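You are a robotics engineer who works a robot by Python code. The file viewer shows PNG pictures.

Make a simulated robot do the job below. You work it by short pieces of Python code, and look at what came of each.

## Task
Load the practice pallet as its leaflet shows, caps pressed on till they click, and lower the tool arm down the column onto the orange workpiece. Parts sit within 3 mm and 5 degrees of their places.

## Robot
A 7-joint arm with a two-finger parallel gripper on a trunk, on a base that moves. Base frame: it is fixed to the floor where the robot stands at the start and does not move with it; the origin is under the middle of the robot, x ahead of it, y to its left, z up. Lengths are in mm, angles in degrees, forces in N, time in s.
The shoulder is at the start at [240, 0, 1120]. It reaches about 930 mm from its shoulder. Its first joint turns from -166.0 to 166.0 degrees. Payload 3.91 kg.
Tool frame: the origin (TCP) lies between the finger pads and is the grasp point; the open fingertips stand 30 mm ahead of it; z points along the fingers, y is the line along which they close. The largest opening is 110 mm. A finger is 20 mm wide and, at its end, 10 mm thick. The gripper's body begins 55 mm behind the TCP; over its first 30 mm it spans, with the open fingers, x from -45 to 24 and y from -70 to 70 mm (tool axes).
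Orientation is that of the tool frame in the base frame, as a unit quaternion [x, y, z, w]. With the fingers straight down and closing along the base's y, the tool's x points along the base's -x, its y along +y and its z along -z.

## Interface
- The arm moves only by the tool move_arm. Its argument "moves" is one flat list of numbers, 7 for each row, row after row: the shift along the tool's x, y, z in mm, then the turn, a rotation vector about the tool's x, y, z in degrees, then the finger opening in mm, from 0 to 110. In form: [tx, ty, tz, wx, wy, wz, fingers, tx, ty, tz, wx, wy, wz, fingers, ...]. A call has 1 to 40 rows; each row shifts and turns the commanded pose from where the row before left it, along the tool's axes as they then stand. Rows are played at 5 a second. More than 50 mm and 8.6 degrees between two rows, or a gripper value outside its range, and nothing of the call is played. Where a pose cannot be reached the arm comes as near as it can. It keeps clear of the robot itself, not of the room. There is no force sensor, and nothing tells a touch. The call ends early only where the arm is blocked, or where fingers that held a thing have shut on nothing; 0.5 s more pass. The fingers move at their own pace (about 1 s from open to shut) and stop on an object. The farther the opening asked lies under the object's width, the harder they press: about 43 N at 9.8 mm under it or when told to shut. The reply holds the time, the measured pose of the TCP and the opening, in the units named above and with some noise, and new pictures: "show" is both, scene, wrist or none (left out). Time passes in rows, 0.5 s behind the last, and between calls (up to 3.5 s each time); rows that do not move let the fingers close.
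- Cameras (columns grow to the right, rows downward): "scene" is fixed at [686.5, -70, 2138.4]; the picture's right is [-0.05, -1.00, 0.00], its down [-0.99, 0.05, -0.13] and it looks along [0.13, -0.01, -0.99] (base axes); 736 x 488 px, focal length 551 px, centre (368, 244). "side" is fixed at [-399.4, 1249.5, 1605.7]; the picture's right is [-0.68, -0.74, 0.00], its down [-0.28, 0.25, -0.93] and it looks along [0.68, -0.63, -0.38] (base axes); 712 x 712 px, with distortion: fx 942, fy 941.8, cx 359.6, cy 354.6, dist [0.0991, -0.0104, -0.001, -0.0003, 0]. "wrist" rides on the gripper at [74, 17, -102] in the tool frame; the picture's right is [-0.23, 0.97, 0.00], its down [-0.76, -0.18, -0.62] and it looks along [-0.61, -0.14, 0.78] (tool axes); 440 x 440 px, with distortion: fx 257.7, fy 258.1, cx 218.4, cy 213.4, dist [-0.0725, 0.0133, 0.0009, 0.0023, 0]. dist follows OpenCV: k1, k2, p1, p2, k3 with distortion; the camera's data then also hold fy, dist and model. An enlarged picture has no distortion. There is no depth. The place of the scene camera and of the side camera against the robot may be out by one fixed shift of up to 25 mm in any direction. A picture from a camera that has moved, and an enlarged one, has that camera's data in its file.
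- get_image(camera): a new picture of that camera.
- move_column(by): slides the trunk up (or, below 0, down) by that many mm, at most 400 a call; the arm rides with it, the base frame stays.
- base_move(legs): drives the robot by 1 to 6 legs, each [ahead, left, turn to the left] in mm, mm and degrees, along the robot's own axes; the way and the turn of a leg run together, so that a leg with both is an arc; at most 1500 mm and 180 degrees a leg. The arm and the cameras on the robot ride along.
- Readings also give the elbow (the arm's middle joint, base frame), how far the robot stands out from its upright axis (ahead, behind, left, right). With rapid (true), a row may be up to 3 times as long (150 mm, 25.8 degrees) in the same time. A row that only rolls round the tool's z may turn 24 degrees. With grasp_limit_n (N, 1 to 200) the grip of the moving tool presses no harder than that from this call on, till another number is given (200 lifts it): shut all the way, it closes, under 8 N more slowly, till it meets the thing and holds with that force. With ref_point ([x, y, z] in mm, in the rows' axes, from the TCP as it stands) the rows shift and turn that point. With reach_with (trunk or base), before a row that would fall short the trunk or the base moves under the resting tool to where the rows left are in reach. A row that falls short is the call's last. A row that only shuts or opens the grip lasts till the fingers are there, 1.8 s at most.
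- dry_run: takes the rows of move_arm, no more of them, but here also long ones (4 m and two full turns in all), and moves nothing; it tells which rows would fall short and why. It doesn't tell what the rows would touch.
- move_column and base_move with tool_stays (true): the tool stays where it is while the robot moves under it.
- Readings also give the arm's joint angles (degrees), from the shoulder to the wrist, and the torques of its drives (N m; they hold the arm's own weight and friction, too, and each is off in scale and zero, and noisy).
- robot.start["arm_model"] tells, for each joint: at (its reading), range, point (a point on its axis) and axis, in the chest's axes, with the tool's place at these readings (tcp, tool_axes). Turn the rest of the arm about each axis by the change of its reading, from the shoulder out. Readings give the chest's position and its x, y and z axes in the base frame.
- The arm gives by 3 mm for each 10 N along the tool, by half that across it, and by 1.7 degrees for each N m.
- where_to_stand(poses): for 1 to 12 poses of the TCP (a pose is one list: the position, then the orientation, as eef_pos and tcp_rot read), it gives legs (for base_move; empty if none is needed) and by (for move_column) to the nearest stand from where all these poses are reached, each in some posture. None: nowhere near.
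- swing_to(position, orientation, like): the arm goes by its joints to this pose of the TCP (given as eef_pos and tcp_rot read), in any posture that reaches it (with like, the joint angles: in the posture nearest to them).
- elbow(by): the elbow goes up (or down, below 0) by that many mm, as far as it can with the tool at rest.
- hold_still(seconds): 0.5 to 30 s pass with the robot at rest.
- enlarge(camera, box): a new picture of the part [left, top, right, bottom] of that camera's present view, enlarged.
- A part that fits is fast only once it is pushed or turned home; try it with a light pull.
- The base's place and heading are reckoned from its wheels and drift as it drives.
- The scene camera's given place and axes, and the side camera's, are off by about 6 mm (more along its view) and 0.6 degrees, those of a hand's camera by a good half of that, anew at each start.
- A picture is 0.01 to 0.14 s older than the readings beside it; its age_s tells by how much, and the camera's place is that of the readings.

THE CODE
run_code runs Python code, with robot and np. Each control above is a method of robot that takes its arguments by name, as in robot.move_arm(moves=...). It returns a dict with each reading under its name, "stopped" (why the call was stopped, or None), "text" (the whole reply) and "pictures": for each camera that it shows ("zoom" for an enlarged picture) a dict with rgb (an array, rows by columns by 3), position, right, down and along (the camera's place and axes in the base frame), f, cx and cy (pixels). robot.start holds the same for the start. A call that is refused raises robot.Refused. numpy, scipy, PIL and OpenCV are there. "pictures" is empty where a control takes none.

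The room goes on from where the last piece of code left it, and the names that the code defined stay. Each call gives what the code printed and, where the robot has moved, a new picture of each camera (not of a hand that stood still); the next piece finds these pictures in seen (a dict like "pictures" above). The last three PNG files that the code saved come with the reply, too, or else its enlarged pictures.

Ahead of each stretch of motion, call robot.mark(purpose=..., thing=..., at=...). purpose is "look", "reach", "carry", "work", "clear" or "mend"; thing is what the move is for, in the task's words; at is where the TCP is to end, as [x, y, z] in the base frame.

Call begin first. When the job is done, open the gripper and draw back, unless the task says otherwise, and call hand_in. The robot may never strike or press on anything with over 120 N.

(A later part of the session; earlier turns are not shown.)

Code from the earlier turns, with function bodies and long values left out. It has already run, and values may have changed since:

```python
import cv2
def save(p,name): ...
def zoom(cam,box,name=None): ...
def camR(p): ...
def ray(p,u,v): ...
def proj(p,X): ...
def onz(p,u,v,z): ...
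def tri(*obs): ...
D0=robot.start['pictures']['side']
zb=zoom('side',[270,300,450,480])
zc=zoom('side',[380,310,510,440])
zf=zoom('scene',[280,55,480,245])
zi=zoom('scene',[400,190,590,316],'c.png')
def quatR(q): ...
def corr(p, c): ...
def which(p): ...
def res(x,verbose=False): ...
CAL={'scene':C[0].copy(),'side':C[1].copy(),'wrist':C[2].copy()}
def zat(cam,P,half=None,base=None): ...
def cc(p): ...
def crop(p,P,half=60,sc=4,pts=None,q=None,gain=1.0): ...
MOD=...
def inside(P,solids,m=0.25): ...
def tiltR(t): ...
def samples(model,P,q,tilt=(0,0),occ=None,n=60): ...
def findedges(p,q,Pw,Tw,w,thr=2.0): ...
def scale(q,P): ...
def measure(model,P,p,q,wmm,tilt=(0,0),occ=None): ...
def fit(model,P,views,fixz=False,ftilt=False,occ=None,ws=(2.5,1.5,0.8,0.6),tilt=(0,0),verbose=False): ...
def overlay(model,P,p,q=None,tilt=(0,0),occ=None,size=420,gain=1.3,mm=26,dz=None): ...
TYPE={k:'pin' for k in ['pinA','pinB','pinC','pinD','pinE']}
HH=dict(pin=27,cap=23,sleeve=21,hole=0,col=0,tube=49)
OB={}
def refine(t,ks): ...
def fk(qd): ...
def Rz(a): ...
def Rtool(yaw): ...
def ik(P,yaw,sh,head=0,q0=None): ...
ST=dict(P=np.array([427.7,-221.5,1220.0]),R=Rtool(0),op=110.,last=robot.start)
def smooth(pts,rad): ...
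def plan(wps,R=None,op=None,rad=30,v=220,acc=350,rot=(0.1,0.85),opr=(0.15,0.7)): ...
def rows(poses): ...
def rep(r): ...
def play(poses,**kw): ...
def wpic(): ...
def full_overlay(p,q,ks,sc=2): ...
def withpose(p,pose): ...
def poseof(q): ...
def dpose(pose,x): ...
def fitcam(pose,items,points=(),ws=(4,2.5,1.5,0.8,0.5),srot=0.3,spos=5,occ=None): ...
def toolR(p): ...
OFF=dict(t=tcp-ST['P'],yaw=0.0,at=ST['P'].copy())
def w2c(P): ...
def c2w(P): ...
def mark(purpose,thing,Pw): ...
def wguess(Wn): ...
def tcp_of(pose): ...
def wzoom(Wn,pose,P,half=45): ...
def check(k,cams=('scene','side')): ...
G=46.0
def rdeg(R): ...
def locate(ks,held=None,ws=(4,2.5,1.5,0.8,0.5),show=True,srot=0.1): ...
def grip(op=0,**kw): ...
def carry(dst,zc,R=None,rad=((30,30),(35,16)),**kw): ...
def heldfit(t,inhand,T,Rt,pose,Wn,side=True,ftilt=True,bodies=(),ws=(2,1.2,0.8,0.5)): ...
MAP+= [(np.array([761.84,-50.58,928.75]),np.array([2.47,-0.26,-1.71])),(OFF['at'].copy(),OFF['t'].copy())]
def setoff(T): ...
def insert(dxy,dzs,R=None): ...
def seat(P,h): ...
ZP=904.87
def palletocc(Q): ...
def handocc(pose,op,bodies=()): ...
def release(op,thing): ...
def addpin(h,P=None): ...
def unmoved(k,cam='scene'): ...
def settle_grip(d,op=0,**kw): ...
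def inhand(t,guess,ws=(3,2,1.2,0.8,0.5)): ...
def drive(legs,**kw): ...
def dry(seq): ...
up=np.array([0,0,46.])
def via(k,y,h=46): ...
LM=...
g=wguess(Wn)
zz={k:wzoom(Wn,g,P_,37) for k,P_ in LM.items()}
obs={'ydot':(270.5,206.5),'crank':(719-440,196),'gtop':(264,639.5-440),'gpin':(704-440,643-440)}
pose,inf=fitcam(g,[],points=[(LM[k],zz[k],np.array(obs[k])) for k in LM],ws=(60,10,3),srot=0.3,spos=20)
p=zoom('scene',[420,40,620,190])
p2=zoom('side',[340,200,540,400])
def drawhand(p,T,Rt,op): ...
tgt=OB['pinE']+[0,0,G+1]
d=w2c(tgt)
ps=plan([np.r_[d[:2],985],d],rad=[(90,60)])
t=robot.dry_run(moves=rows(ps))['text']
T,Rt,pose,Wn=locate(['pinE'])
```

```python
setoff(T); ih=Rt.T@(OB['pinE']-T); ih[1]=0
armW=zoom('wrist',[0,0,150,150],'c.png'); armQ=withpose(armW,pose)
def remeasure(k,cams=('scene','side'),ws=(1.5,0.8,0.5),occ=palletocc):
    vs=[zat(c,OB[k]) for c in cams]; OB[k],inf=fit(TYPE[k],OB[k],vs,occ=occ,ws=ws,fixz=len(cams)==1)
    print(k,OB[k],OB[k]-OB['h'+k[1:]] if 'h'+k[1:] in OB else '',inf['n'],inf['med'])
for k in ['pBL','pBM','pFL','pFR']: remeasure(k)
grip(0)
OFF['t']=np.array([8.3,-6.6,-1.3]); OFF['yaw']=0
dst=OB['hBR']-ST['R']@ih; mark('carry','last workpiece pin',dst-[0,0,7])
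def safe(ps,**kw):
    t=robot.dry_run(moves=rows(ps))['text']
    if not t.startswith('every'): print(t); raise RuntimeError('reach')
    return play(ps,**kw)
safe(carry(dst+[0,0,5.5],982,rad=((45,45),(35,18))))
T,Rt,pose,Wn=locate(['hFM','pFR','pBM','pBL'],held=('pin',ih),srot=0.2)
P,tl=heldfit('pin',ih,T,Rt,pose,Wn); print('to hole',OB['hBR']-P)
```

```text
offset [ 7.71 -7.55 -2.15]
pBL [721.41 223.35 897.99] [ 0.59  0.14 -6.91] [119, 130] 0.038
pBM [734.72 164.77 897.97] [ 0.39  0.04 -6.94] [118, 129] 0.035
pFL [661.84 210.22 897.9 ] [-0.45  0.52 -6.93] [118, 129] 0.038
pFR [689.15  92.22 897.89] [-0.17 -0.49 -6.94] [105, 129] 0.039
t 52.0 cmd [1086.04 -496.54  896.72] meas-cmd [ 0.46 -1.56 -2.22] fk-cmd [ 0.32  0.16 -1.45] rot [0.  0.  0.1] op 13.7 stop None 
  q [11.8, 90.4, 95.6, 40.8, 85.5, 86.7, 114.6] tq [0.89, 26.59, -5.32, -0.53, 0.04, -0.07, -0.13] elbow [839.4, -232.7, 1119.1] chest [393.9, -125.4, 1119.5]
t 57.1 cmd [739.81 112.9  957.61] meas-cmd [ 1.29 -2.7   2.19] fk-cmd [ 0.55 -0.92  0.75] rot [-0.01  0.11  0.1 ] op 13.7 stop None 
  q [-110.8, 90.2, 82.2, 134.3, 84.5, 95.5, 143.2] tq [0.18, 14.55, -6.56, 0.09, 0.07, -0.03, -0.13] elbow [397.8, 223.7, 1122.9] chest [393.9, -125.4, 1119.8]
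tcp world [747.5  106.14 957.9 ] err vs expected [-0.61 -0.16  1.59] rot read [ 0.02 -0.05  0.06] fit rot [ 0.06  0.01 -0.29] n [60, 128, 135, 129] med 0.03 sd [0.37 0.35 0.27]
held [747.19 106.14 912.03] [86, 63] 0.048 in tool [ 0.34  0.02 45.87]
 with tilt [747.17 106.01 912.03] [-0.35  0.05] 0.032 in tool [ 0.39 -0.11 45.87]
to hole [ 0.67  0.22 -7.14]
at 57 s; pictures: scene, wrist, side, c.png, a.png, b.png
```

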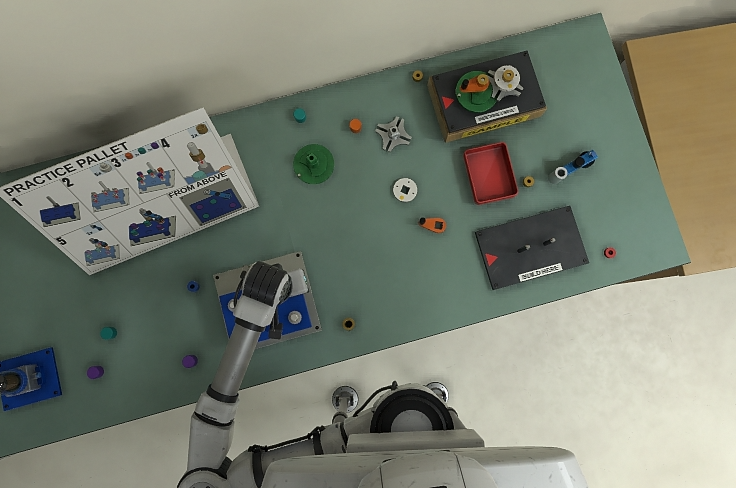

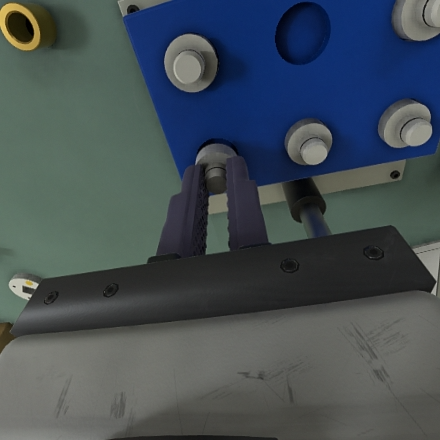

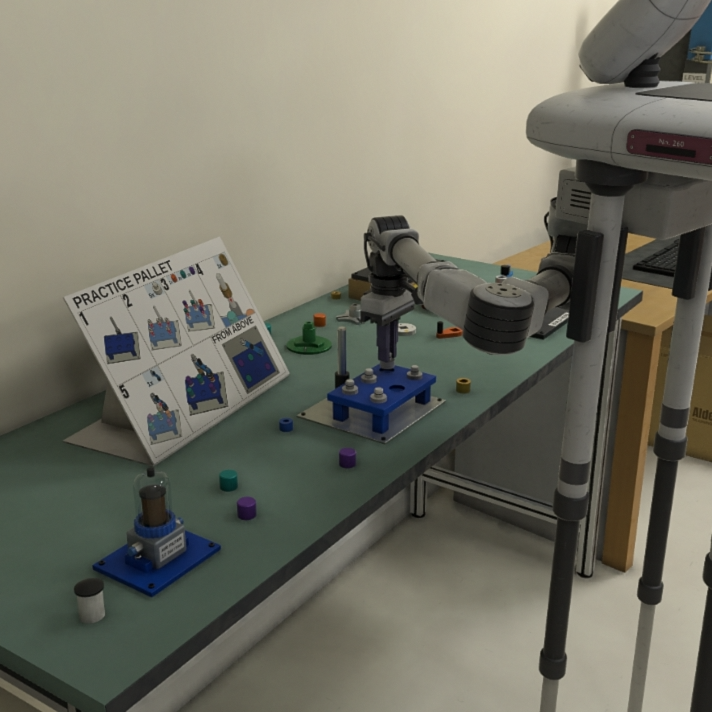

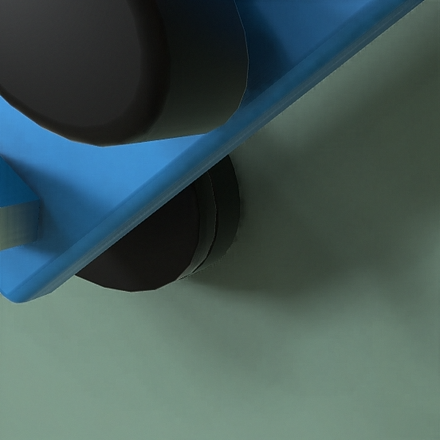

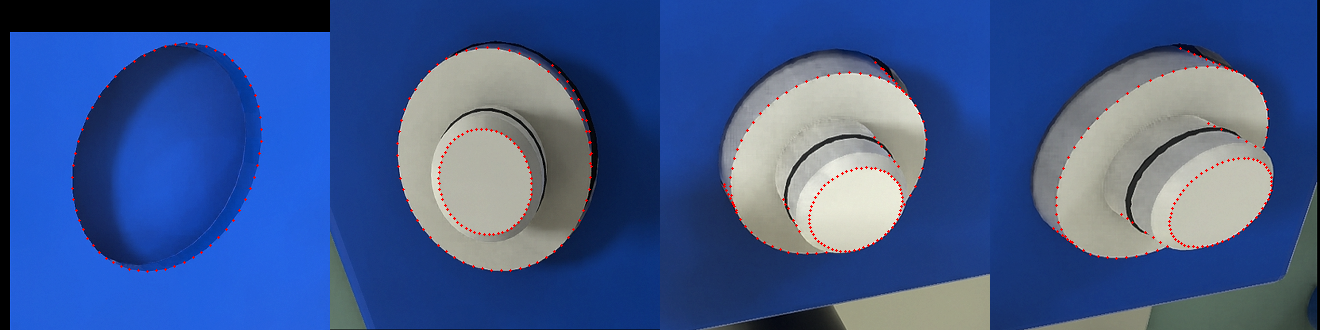

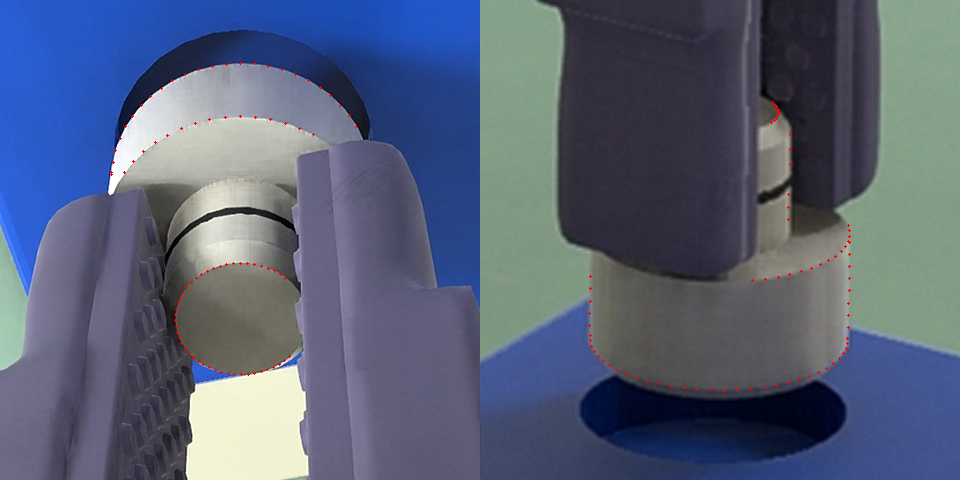

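```python
OFF['yaw']=-0.15; setoff(T); ih=Rt.T@(P-T)
p=zat('scene',OB['orange']); save(drawhand(p,OB['orange']+[0,0,38],Rtool(13),46),'c.png')
seat(P,'hBR')
T,Rt,pose,Wn=locate(['pFR','pBM','pBL'],held=('pin',ih),show=False)
P,tl=heldfit('pin',ih,T,Rt,pose,Wn); print('to hole',OB['hBR']-P)
assert ZP-P[2]>5.0
addpin('hBR',np.r_[P[:2],ZP-6.93])
unmoved('orange')
release(46,'last workpiece pin')
GC=38.0
tgt=OB['orange']+[0,0,GC]; mark('reach','orange cap',tgt)
safe(carry(tgt,975,rad=((16,30),(60,45))))
T,Rt,pose,Wn=locate(['orange']); print('cap in tool',Rt.T@(OB['orange']-T))
```

```text
offset [ 7.69 -6.76  0.29]
t 58.3 cmd [740.48 113.12 943.37] meas-cmd [-0.48 -1.22  1.43] fk-cmd [-0.01 -0.59  1.09] rot [0.  0.  0.1] op 13.7 stop None 
  q [-111.0, 89.2, 84.3, 134.5, 86.7, 94.6, 143.4] tq [0.87, 14.98, -6.15, -0.16, 0.19, 0.01, -0.13] elbow [396.0, 221.4, 1119.8] chest [393.8, -125.5, 1119.8]
tcp world [747.79 106.87 943.73] err vs expected [-0.38  0.51  0.07] rot read [0.15 0.03 0.02] fit rot [-0.01 -0.01 -0.07] n [126, 133, 93] med 0.028 sd [0.22 0.23 0.2 ]
held [747.38 106.92 898.05] [64, 36] 0.042 in tool [ 0.4   0.03 45.68]
 with tilt [747.55 106.75 898.11] [-0.4  -0.45] 0.03 in tool [ 0.27 -0.18 45.62]
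to hole [ 0.29 -0.51  6.78]
check orange [([-0.04, 0.02], [122], 0.084)]
t 59.1 cmd [740.48 113.12 943.37] meas-cmd [ 0.32 -1.22 -0.97] fk-cmd [-0.12 -0.66 -0.17] rot [0.  0.  0.1] op 45.7 stop None 
  q [-111.0, 89.2, 84.5, 134.5, 86.8, 94.5, 143.4] tq [0.67, 14.22, -6.94, -0.02, -0.05, -0.04, -0.09] elbow [397.5, 222.2, 1116.3] chest [393.8, -125.5, 1119.7]
t 62.9 cmd [1127.01  -49.81  886.8 ] meas-cmd [ 2.29 -1.89  0.4 ] fk-cmd [ 1.2  -0.74 -0.11] rot [-0.01  0.11  0.1 ] op 45.7 stop None 
  q [-40.2, 88.9, 92.9, 67.1, 90.0, 86.9, 140.1] tq [0.46, 24.12, -7.47, 0.55, 0.09, -0.15, -0.11] elbow [791.7, 79.9, 1112.1] chest [393.9, -125.5, 1119.8]
tcp world [1136.35  -57.49  885.12] err vs expected [ 2.08  0.09 -1.98] rot read [0.09 0.11 0.1 ] fit rot [-0.  0.  0.] n [119] med 0.035 sd [0.38 0.27 0.58]
cap in tool [ 1.99  0.31 36.03]
at 63 s; pictures: scene, wrist, side, c.png, b.png, a.png
```

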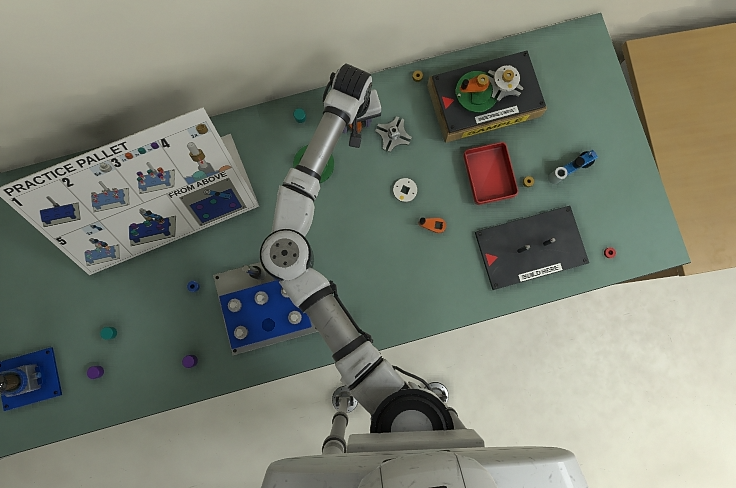

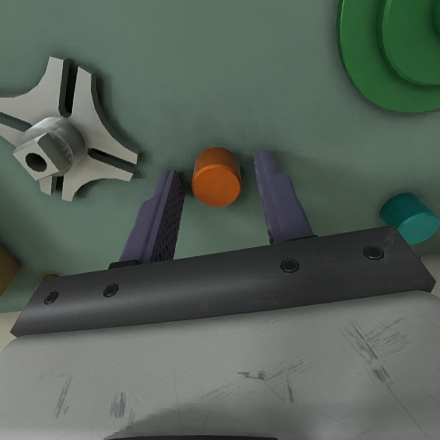

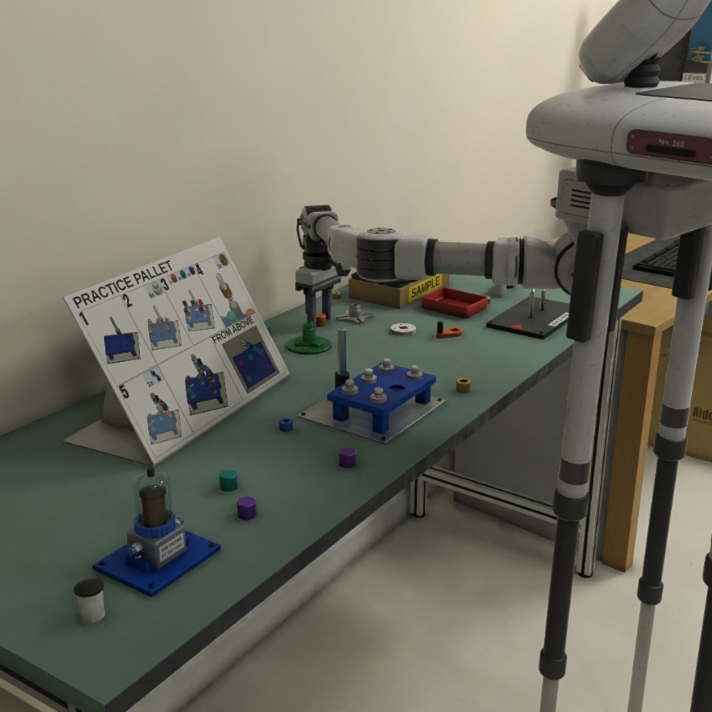

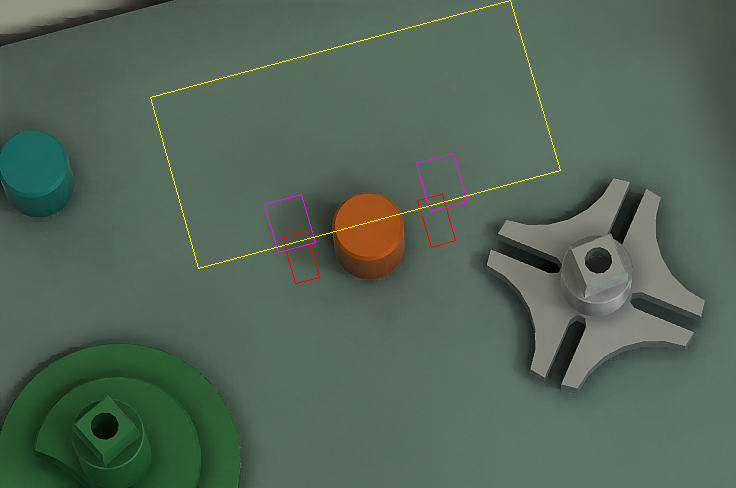

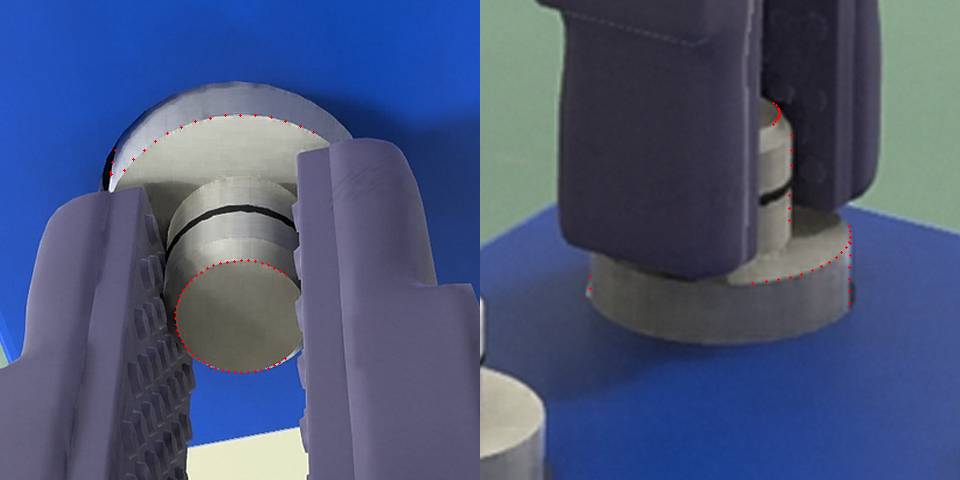

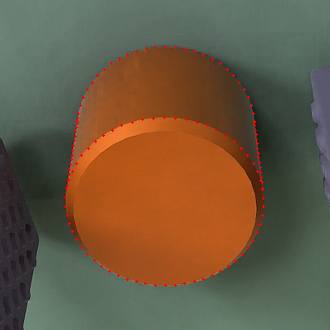

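```python
setoff(T)
settle_grip(OB['orange']+[0,0,36.5]-T,grasp_limit_n=200)
ih=inhand('cap',[0,0,36.5])
OFF['t']=np.array([7.8,-6.5,-0.5]); OFF['at']=np.array([740,113,957.])
dst=OB['pBR']+[0,0,28]-ST['R']@ih; mark('carry','orange cap',dst-[0,0,14])
safe(carry(dst+[0,0,4.5],992,rad=((65,45),(35,18))))
T,Rt,pose,Wn=locate(['hFM','pFR','pBM','pBL'],held=('cap',ih),srot=0.2)
P,tl=heldfit('cap',ih,T,Rt,pose,Wn); print('to pin top',OB['pBR']+[0,0,28]-P)
```

```text
offset [ 9.34 -7.68 -1.68]
t 64.0 cmd [1124.92  -49.91  887.28] meas-cmd [ 2.78 -3.29 -0.48] fk-cmd [ 1.13 -1.74 -0.72] rot [0.  0.  0.1] op 26.7 stop None 
  q [-40.5, 88.9, 92.9, 67.9, 90.1, 86.9, 139.7] tq [0.84, 23.89, -7.69, -0.02, 0.01, -0.02, -0.13] elbow [792.2, 83.5, 1112.1] chest [393.9, -125.4, 1119.7]
held [1134.33  -57.4   849.38] [83] 0.053 in tool [-0.01  0.09 36.22]
t 67.8 cmd [739.76 113.16 967.16] meas-cmd [ 0.14 -3.86  0.64] fk-cmd [ 1.02 -2.96 -0.68] rot [0.  0.  0.1] op 26.7 stop None 
  q [-110.4, 89.7, 80.5, 134.3, 83.7, 97.0, 142.8] tq [0.7, 14.69, -6.77, 0.02, 0.03, -0.05, -0.19] elbow [402.7, 221.9, 1123.0] chest [393.9, -125.4, 1119.8]
tcp world [747.8  104.59 965.97] err vs expected [ 0.24 -2.07 -0.69] rot read [ 0.13 -0.12  0.12] fit rot [ 0.01  0.03 -0.22] n [60, 128, 137, 125] med 0.028 sd [0.39 0.37 0.28]
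held [748.11 104.73 929.4 ] [83, 56] 0.075 in tool [-0.26 -0.01 36.58]
 with tilt [748.18 104.73 929.51] [-0.05 -0.42] 0.049 in tool [-0.33 -0.02 36.47]
to pin top [-0.63  2.02 -3.57]
at 68 s; pictures: scene, wrist, side, a.png, b.png
```

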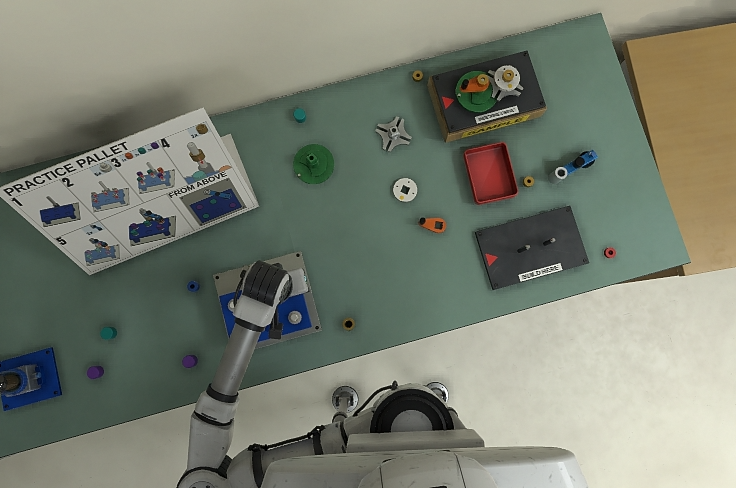

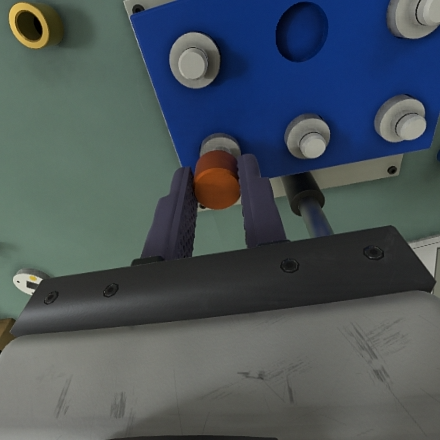

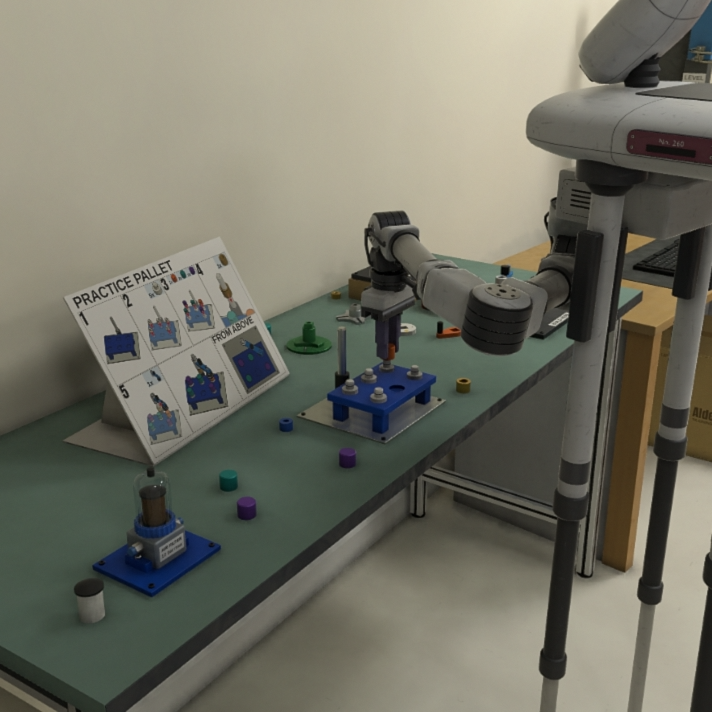

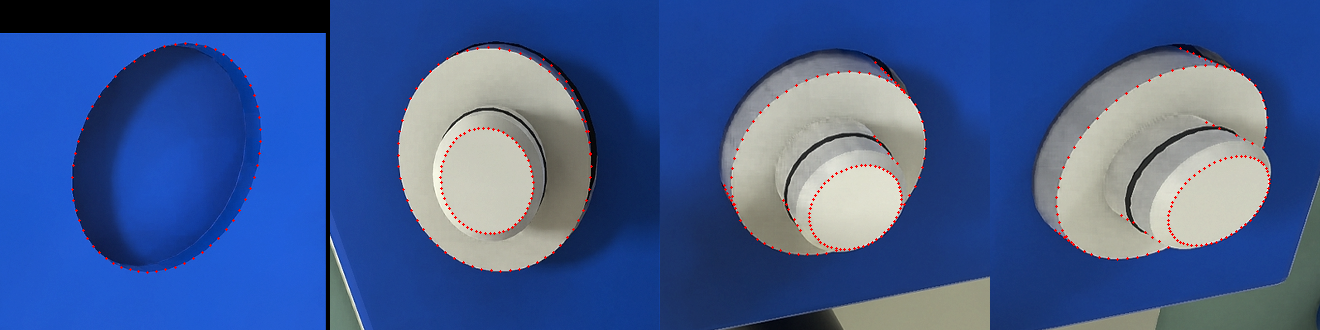

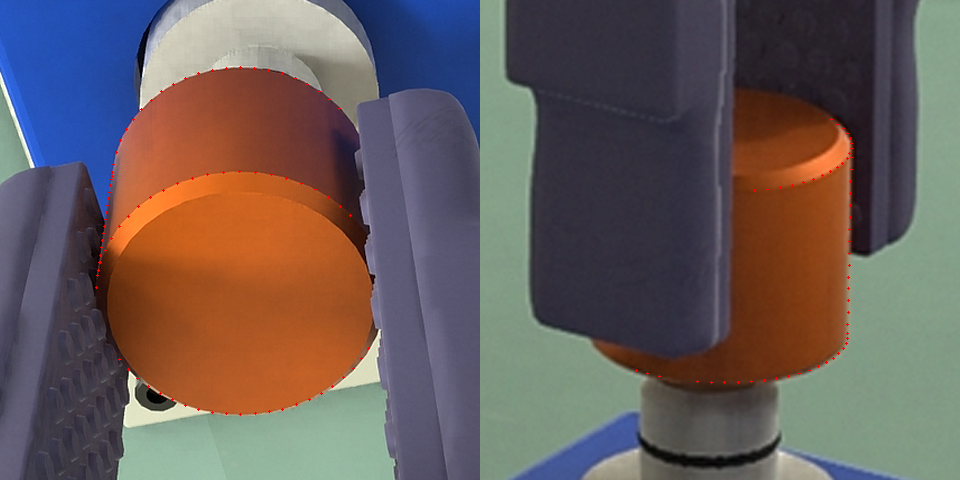

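```python
setoff(T); ih=Rt.T@(P-T)
d=OB['pBR']+[0,0,28]-P; g_=-d[2]
mark('work','orange cap',T+d-[0,0,14])
Z0=ST['P'][2]-g_-14   # commanded z at which the cap just meets the shoulder
insert(d,[g_*0.4,g_,g_+3,g_+7,g_+11,g_+14,g_+16])
def capstate(k,refs,ws=(4,3,2,1.2,0.8,0.5)):
    global T,Rt,pose,Wn,P,ih
    sv=OFF['t'].copy(); OFF['t']=sv+[0,0,ST['last']['eef_pos'][2]-ST['P'][2]]
    T,Rt,pose,Wn=locate(refs,held=('cap',ih),srot=0.2,show=False); OFF['t']=sv
    P,tl=heldfit('cap',ih,T,Rt,pose,Wn,ws=ws); ih=Rt.T@(P-T); print('cap - shoulder',P-OB[k]-[0,0,14])
    save(crop(zat('side',OB[k]+[0,0,16]),OB[k]+[0,0,18],80,4,gain=1.6),'a.png')
capstate('pBR',['pFR','pBM','pBL'])
```

```text
offset [ 8.04 -8.57 -1.19]
t 69.7 cmd [739.13 115.18 947.59] meas-cmd [ 0.97 -4.48  2.11] fk-cmd [ 1.09 -2.58  1.91] rot [-0.1  -0.13 -0.14] op 26.7 stop None 
  q [-111.0, 88.4, 83.1, 134.3, 86.2, 95.8, 143.7] tq [-0.42, 14.42, -5.43, -1.72, 0.86, 0.42, -0.08] elbow [396.9, 222.1, 1116.6] chest [393.6, -125.8, 1119.9]
tcp world [747.1  107.11 948.86] err vs expected [-0.07  0.51  0.35] rot read [-0.2  -0.19 -0.05] fit rot [ 0.02  0.05 -0.14] n [127, 131, 121] med 0.029 sd [0.38 0.34 0.28]
held [747.37 107.13 912.22] [83, 49] 0.094 in tool [-0.21  0.09 36.64]
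 with tilt [747.54 107.03 912.34] [-0.36 -0.51] 0.062 in tool [-0.35 -0.05 36.53]
cap - shoulder [-0.01  0.28  0.4 ]
at 70 s; pictures: scene, wrist, side, b.png, a.png
```

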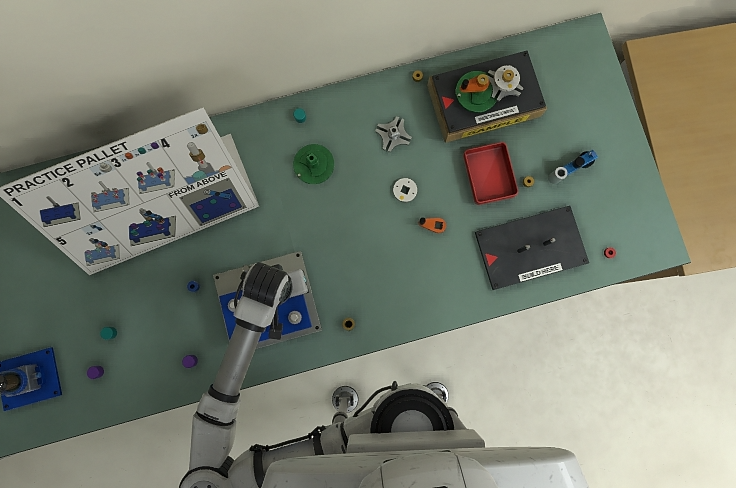

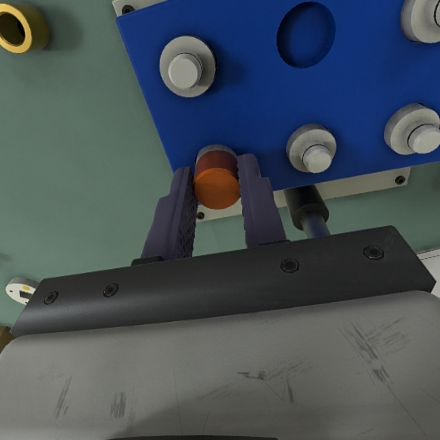

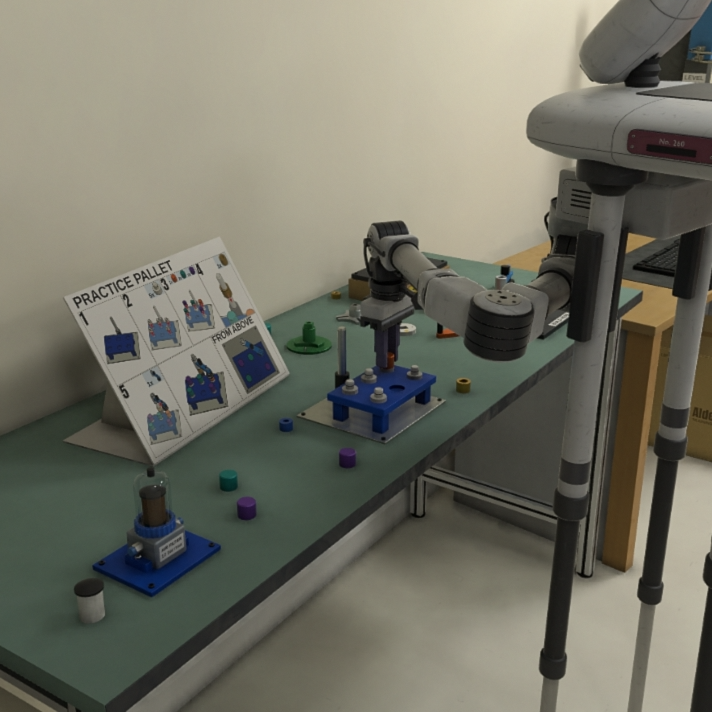

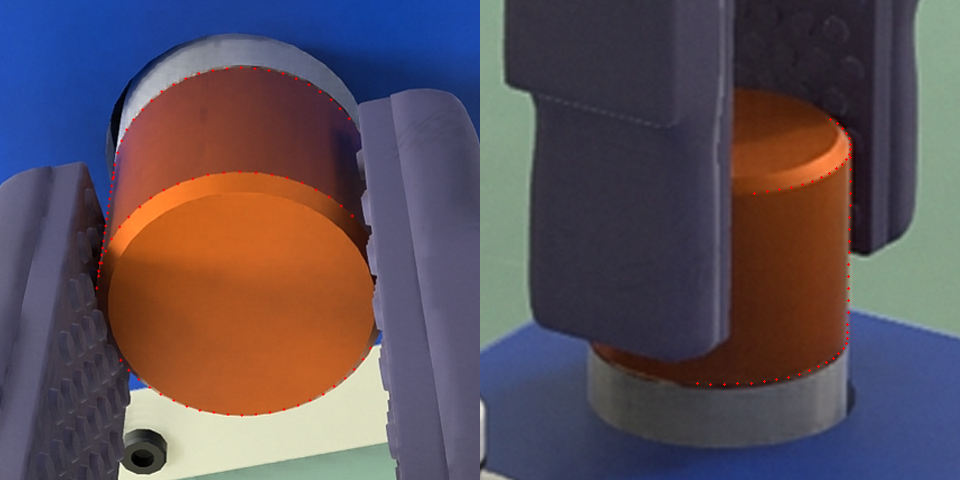

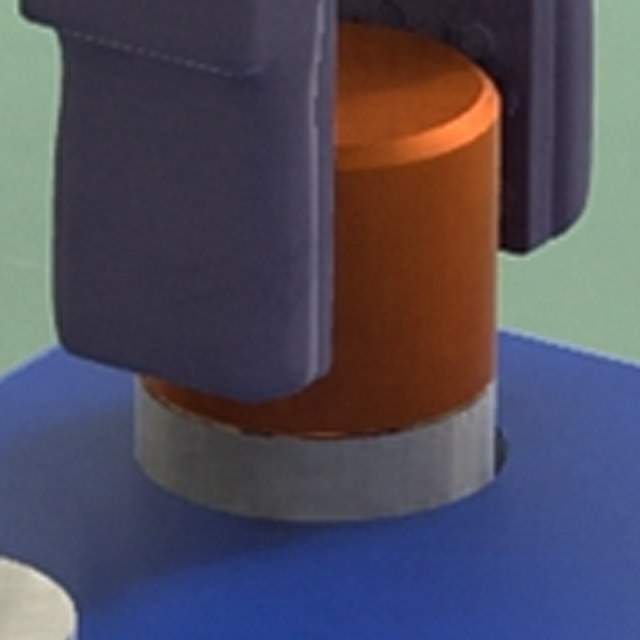

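```python
def zrows(zs): 
    a=ST['P'].copy(); return play([(np.r_[a[:2],z],ST['R'],ST['op']) for z in zs])
zrows([Z0-5,Z0-7.5,Z0-9])
capstate('pBR',['pFR','pBM','pBL'])
```

```text
t 70.5 cmd [739.13 115.18 940.59] meas-cmd [ 0.77 -4.68  8.81] fk-cmd [ 0.39 -4.35  8.58] rot [ 0.05 -0.46 -0.14] op 26.7 stop None 
  q [-111.0, 88.3, 83.3, 134.4, 86.6, 95.7, 143.6] tq [0.01, 12.3, 0.63, -0.54, 0.86, 0.34, -0.18] elbow [397.1, 222.5, 1115.0] chest [392.5, -127.8, 1120.5]
tcp world [746.91 106.96 948.53] err vs expected [-0.26  0.36  0.32] rot read [ 0.   -0.38  0.01] fit rot [-0.    0.03 -0.16] n [127, 128, 121] med 0.026 sd [0.37 0.33 0.29]
held [747.25 107.06 911.85] [83, 52] 0.091 in tool [-0.13  0.07 36.68]
 with tilt [747.45 106.99 912.04] [-0.23 -0.65] 0.056 in tool [-0.31 -0.04 36.5 ]
cap - shoulder [-0.1   0.24  0.1 ]
at 71 s; pictures: scene, wrist, side, b.png, a.png
```

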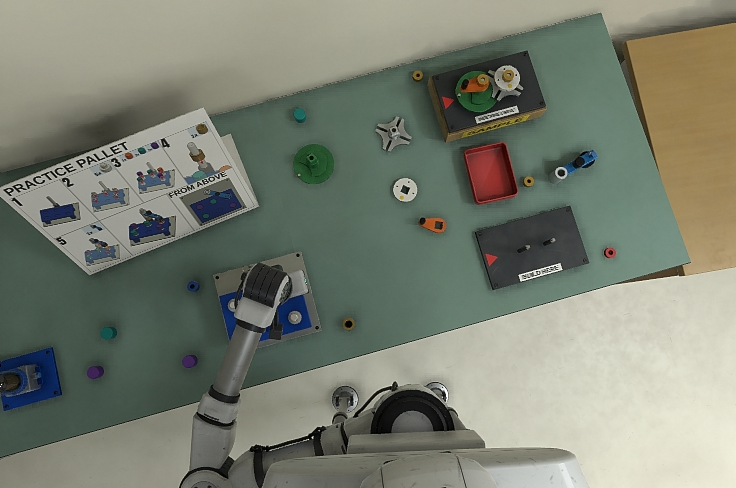

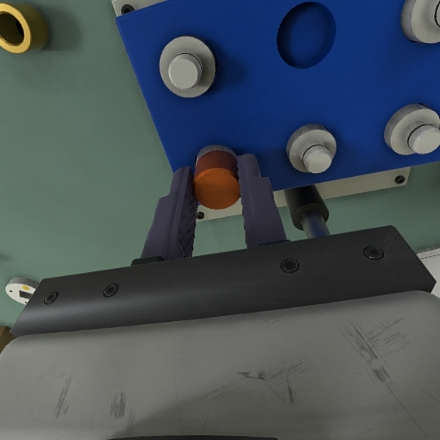

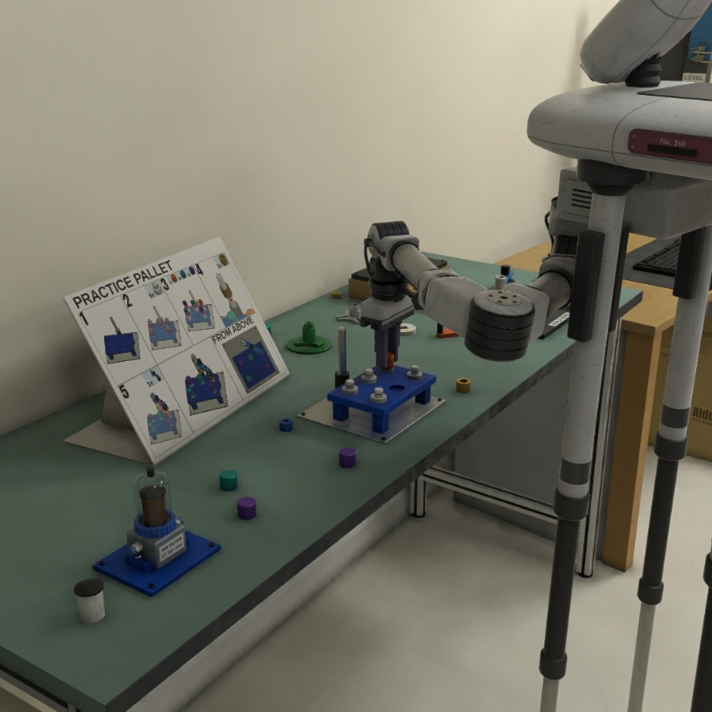

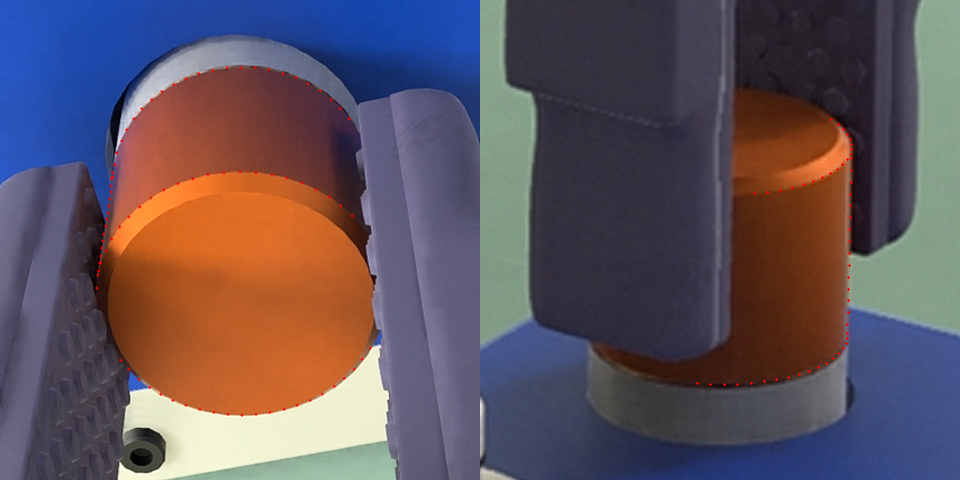

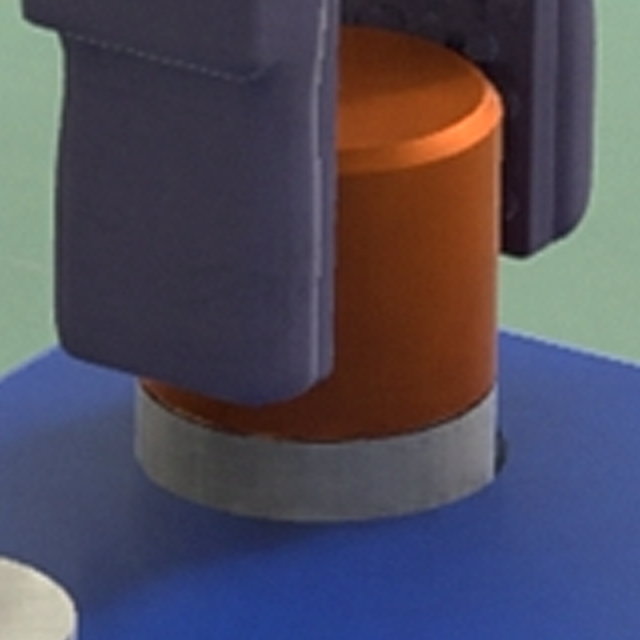

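```python
zrows([Z0-4,Z0+0.5,Z0+3])
capstate('pBR',['pFR','pBM','pBL'])
```

```text
t 71.4 cmd [739.13 115.18 952.59] meas-cmd [ 1.17 -4.08 -0.69] fk-cmd [ 1.05 -3.97 -0.45] rot [-0.34 -0.04 -0.03] op 26.7 stop None 
  q [-111.0, 88.7, 82.7, 134.2, 85.6, 96.0, 143.8] tq [-0.57, 15.62, -7.8, -1.72, 0.9, 0.46, -0.12] elbow [397.5, 221.2, 1114.9] chest [394.2, -127.4, 1119.7]
tcp world [747.2  107.25 951.39] err vs expected [0.03 0.65 0.68] rot read [-0.31 -0.11 -0.06] fit rot [-0.02  0.05 -0.13] n [126, 136, 131] med 0.029 sd [0.38 0.35 0.29]
held [747.53 107.19 914.66] [83, 51] 0.11 in tool [-0.32  0.08 36.73]
 with tilt [747.65 107.04 914.78] [-0.58 -0.43] 0.061 in tool [-0.4  -0.09 36.62]
cap - shoulder [0.09 0.3  2.84]
at 71 s; pictures: scene, wrist, side, b.png, a.png
```

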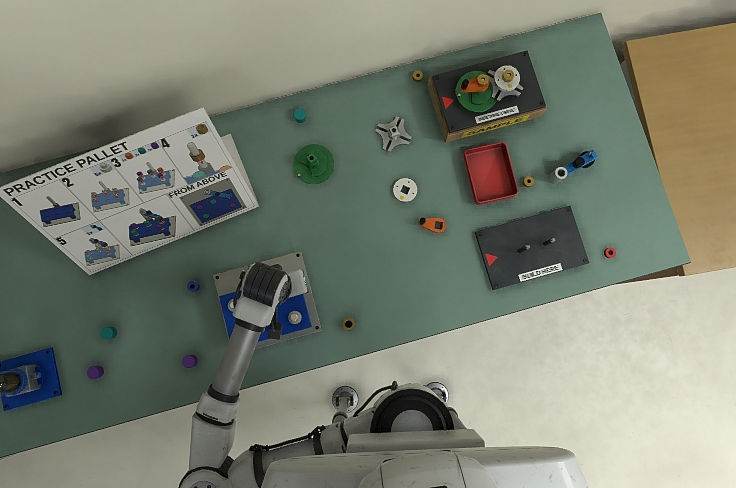

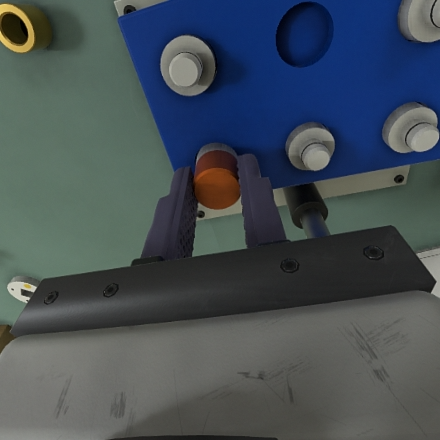

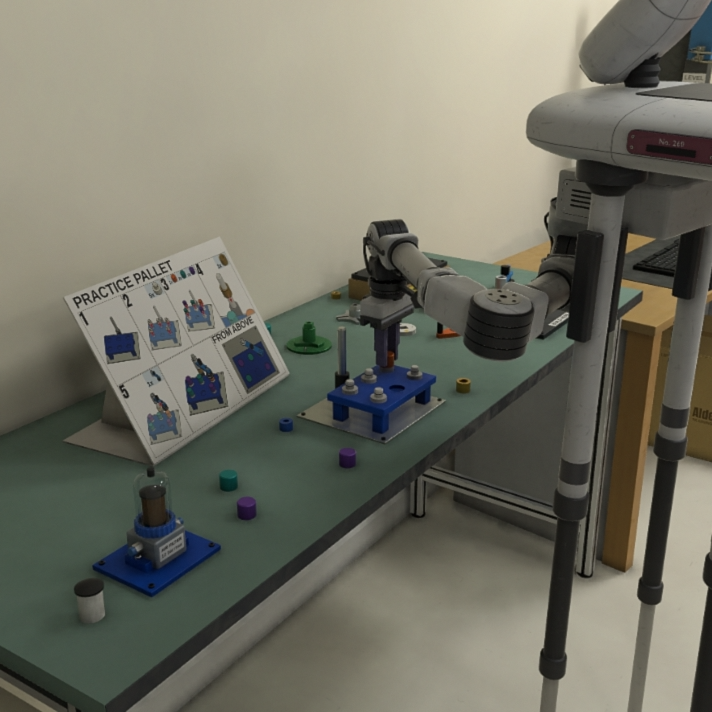

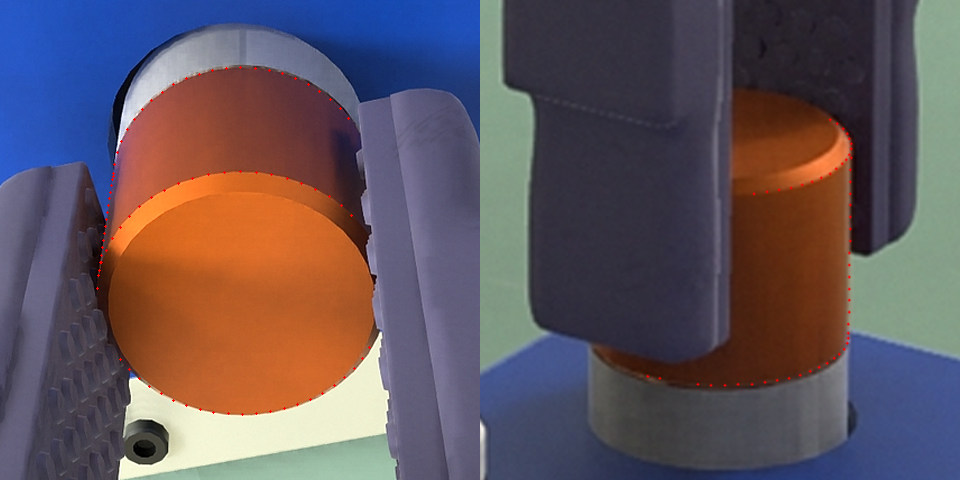

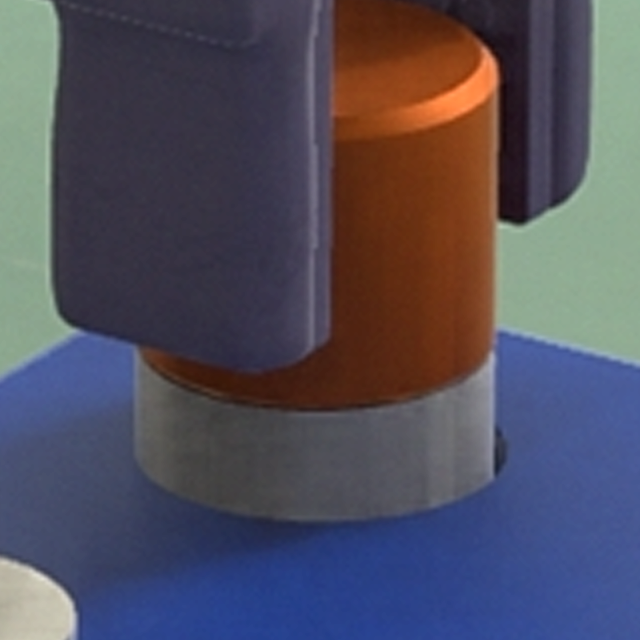

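```python
insert([0.1,-1.3],[0.8])
capstate('pBR',['pFR','pBM','pBL']); print(P-OB['hBR'])
```

```text
t 71.8 cmd [739.23 113.88 951.79] meas-cmd [ 0.97 -2.98  0.21] fk-cmd [ 1.06 -3.57  0.4 ] rot [-0.1  -0.13 -0.03] op 26.7 stop None 
  q [-110.9, 88.7, 82.7, 134.4, 85.7, 96.0, 143.5] tq [1.09, 15.57, -6.49, -0.72, 0.33, 0.03, -0.15] elbow [397.7, 222.6, 1117.9] chest [394.2, -127.1, 1119.9]
tcp world [747.14 106.91 951.35] err vs expected [-0.13  1.6   0.54] rot read [ 0.   -0.01  0.04] fit rot [-0.03  0.01 -0.12] n [126, 136, 128] med 0.025 sd [0.38 0.34 0.28]
held [747.37 106.99 914.79] [83, 48] 0.082 in tool [-0.25  0.05 36.57]
 with tilt [747.46 106.92 914.86] [-0.26 -0.32] 0.05 in tool [-0.33 -0.04 36.49]
cap - shoulder [-0.09  0.17  2.92]
[-0.38  0.68  9.97]
at 72 s; pictures: scene, wrist, side, b.png, a.png
```

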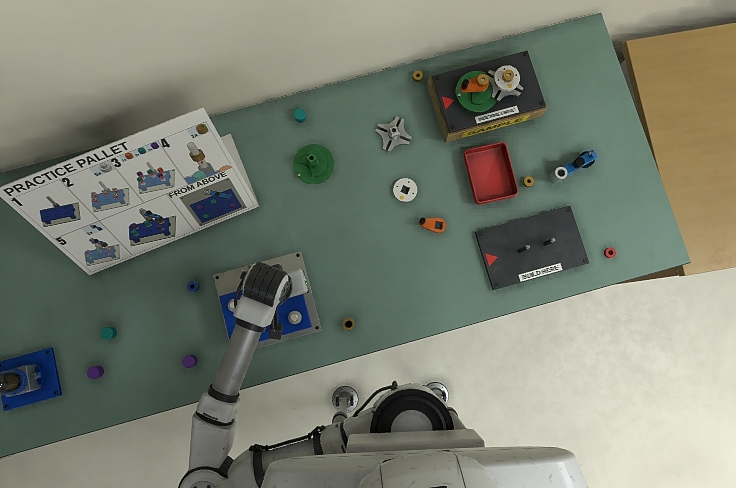

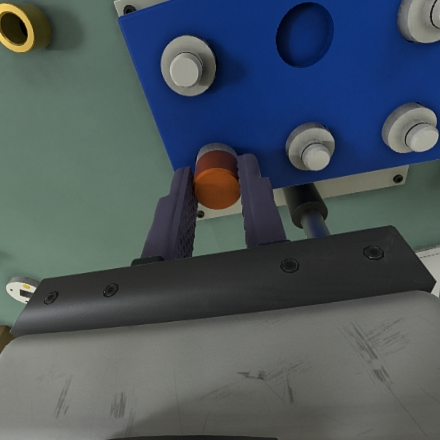

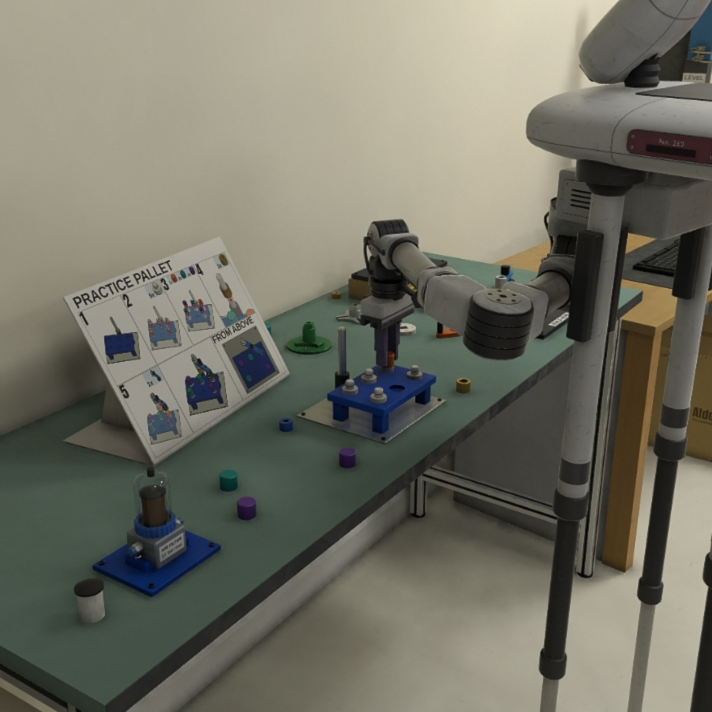

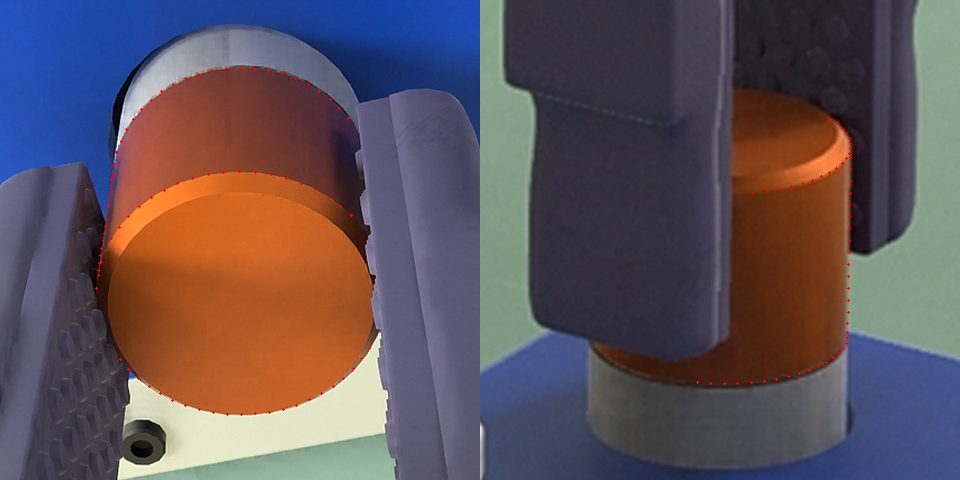

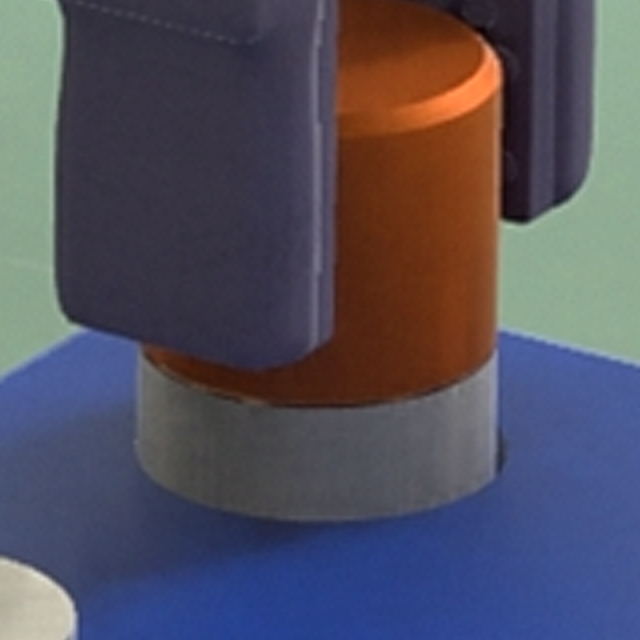

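```python
insert([0.3,-0.9],[1.0])
capstate('pBR',['pFR','pBM','pBL']); print(P-OB['hBR'])
insert([0,0],[P[2]-OB['pBR'][2]-14+0.2])
def addcap(k,P):
    c='c'+k[1:]; TYPE[c]='cap'; OB[c]=np.r_[P[:2],ZP+7.1]; return c
addcap('pBR',P)
unmoved('purple2'); unmoved('teal1')
p=zoom('scene',[0,250,220,430]); p['cam']='scene'
im=drawhand(p,OB['purple2']+[0,0,37],Rtool(85),46); p['rgb']=im; save(drawhand(p,OB['teal1']+[0,0,37],Rtool(75),46),'c.png')
OFF['t']=np.array([8,-7,-1.0])
for k,y in (('teal1',75),('purple2',85)):
    ps=carry(OB[k]+[0,0,38],992,R=Rtool(y),rad=((22,25),(60,50)),rot=(0.3,0.85)); print(len(ps),robot.dry_run(moves=rows(ps))['text'])
```

```text
t 72.3 cmd [739.53 112.98 950.79] meas-cmd [ 2.07 -2.78  0.51] fk-cmd [ 1.31 -2.45  0.51] rot [0.11 0.01 0.09] op 26.7 stop None 
  q [-110.7, 88.8, 82.9, 134.4, 86.0, 96.0, 143.2] tq [1.07, 15.05, -6.9, -0.85, 0.26, -0.07, -0.16] elbow [400.6, 221.3, 1117.5] chest [394.1, -127.0, 1119.9]
tcp world [747.81 106.58 950.46] err vs expected [0.24 2.18 0.35] rot read [ 0.11 -0.04  0.04] fit rot [-0.03  0.05 -0.11] n [127, 138, 128] med 0.028 sd [0.38 0.34 0.29]
held [747.97 106.72 913.99] [83, 51] 0.082 in tool [-0.19  0.05 36.47]
 with tilt [748.07 106.68 914.05] [-0.12 -0.3 ] 0.055 in tool [-0.27 -0.01 36.41]
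cap - shoulder [ 0.52 -0.07  2.11]
[0.23 0.44 9.16]
t 72.8 cmd [739.53 112.98 948.48] meas-cmd [ 1.87 -2.28  1.02] fk-cmd [ 1.1  -2.61  1.04] rot [ 0.13 -0.1   0.09] op 26.7 stop None 
  q [-110.8, 88.7, 83.2, 134.5, 86.3, 95.8, 143.2] tq [0.52, 14.81, -6.52, -0.01, 0.0, -0.08, -0.12] elbow [400.1, 219.4, 1114.6] chest [394.1, -127.1, 1120.0]
check purple2 [([-0.21, -0.11], [120], 0.069)]
check teal1 [([-0.14, -0.07], [121], 0.072)]
18 every row is in reach
20 would fall short: row 8, 9 (row 8: the arm would meet the robot's body; short by 17.0 mm and 3.0 degrees; another posture of the arm reaches the last pose; with reach_with the robot looks for a place from which the rows are in reach)
at 73 s; pictures: scene, wrist, side, b.png, a.png, c.png
```

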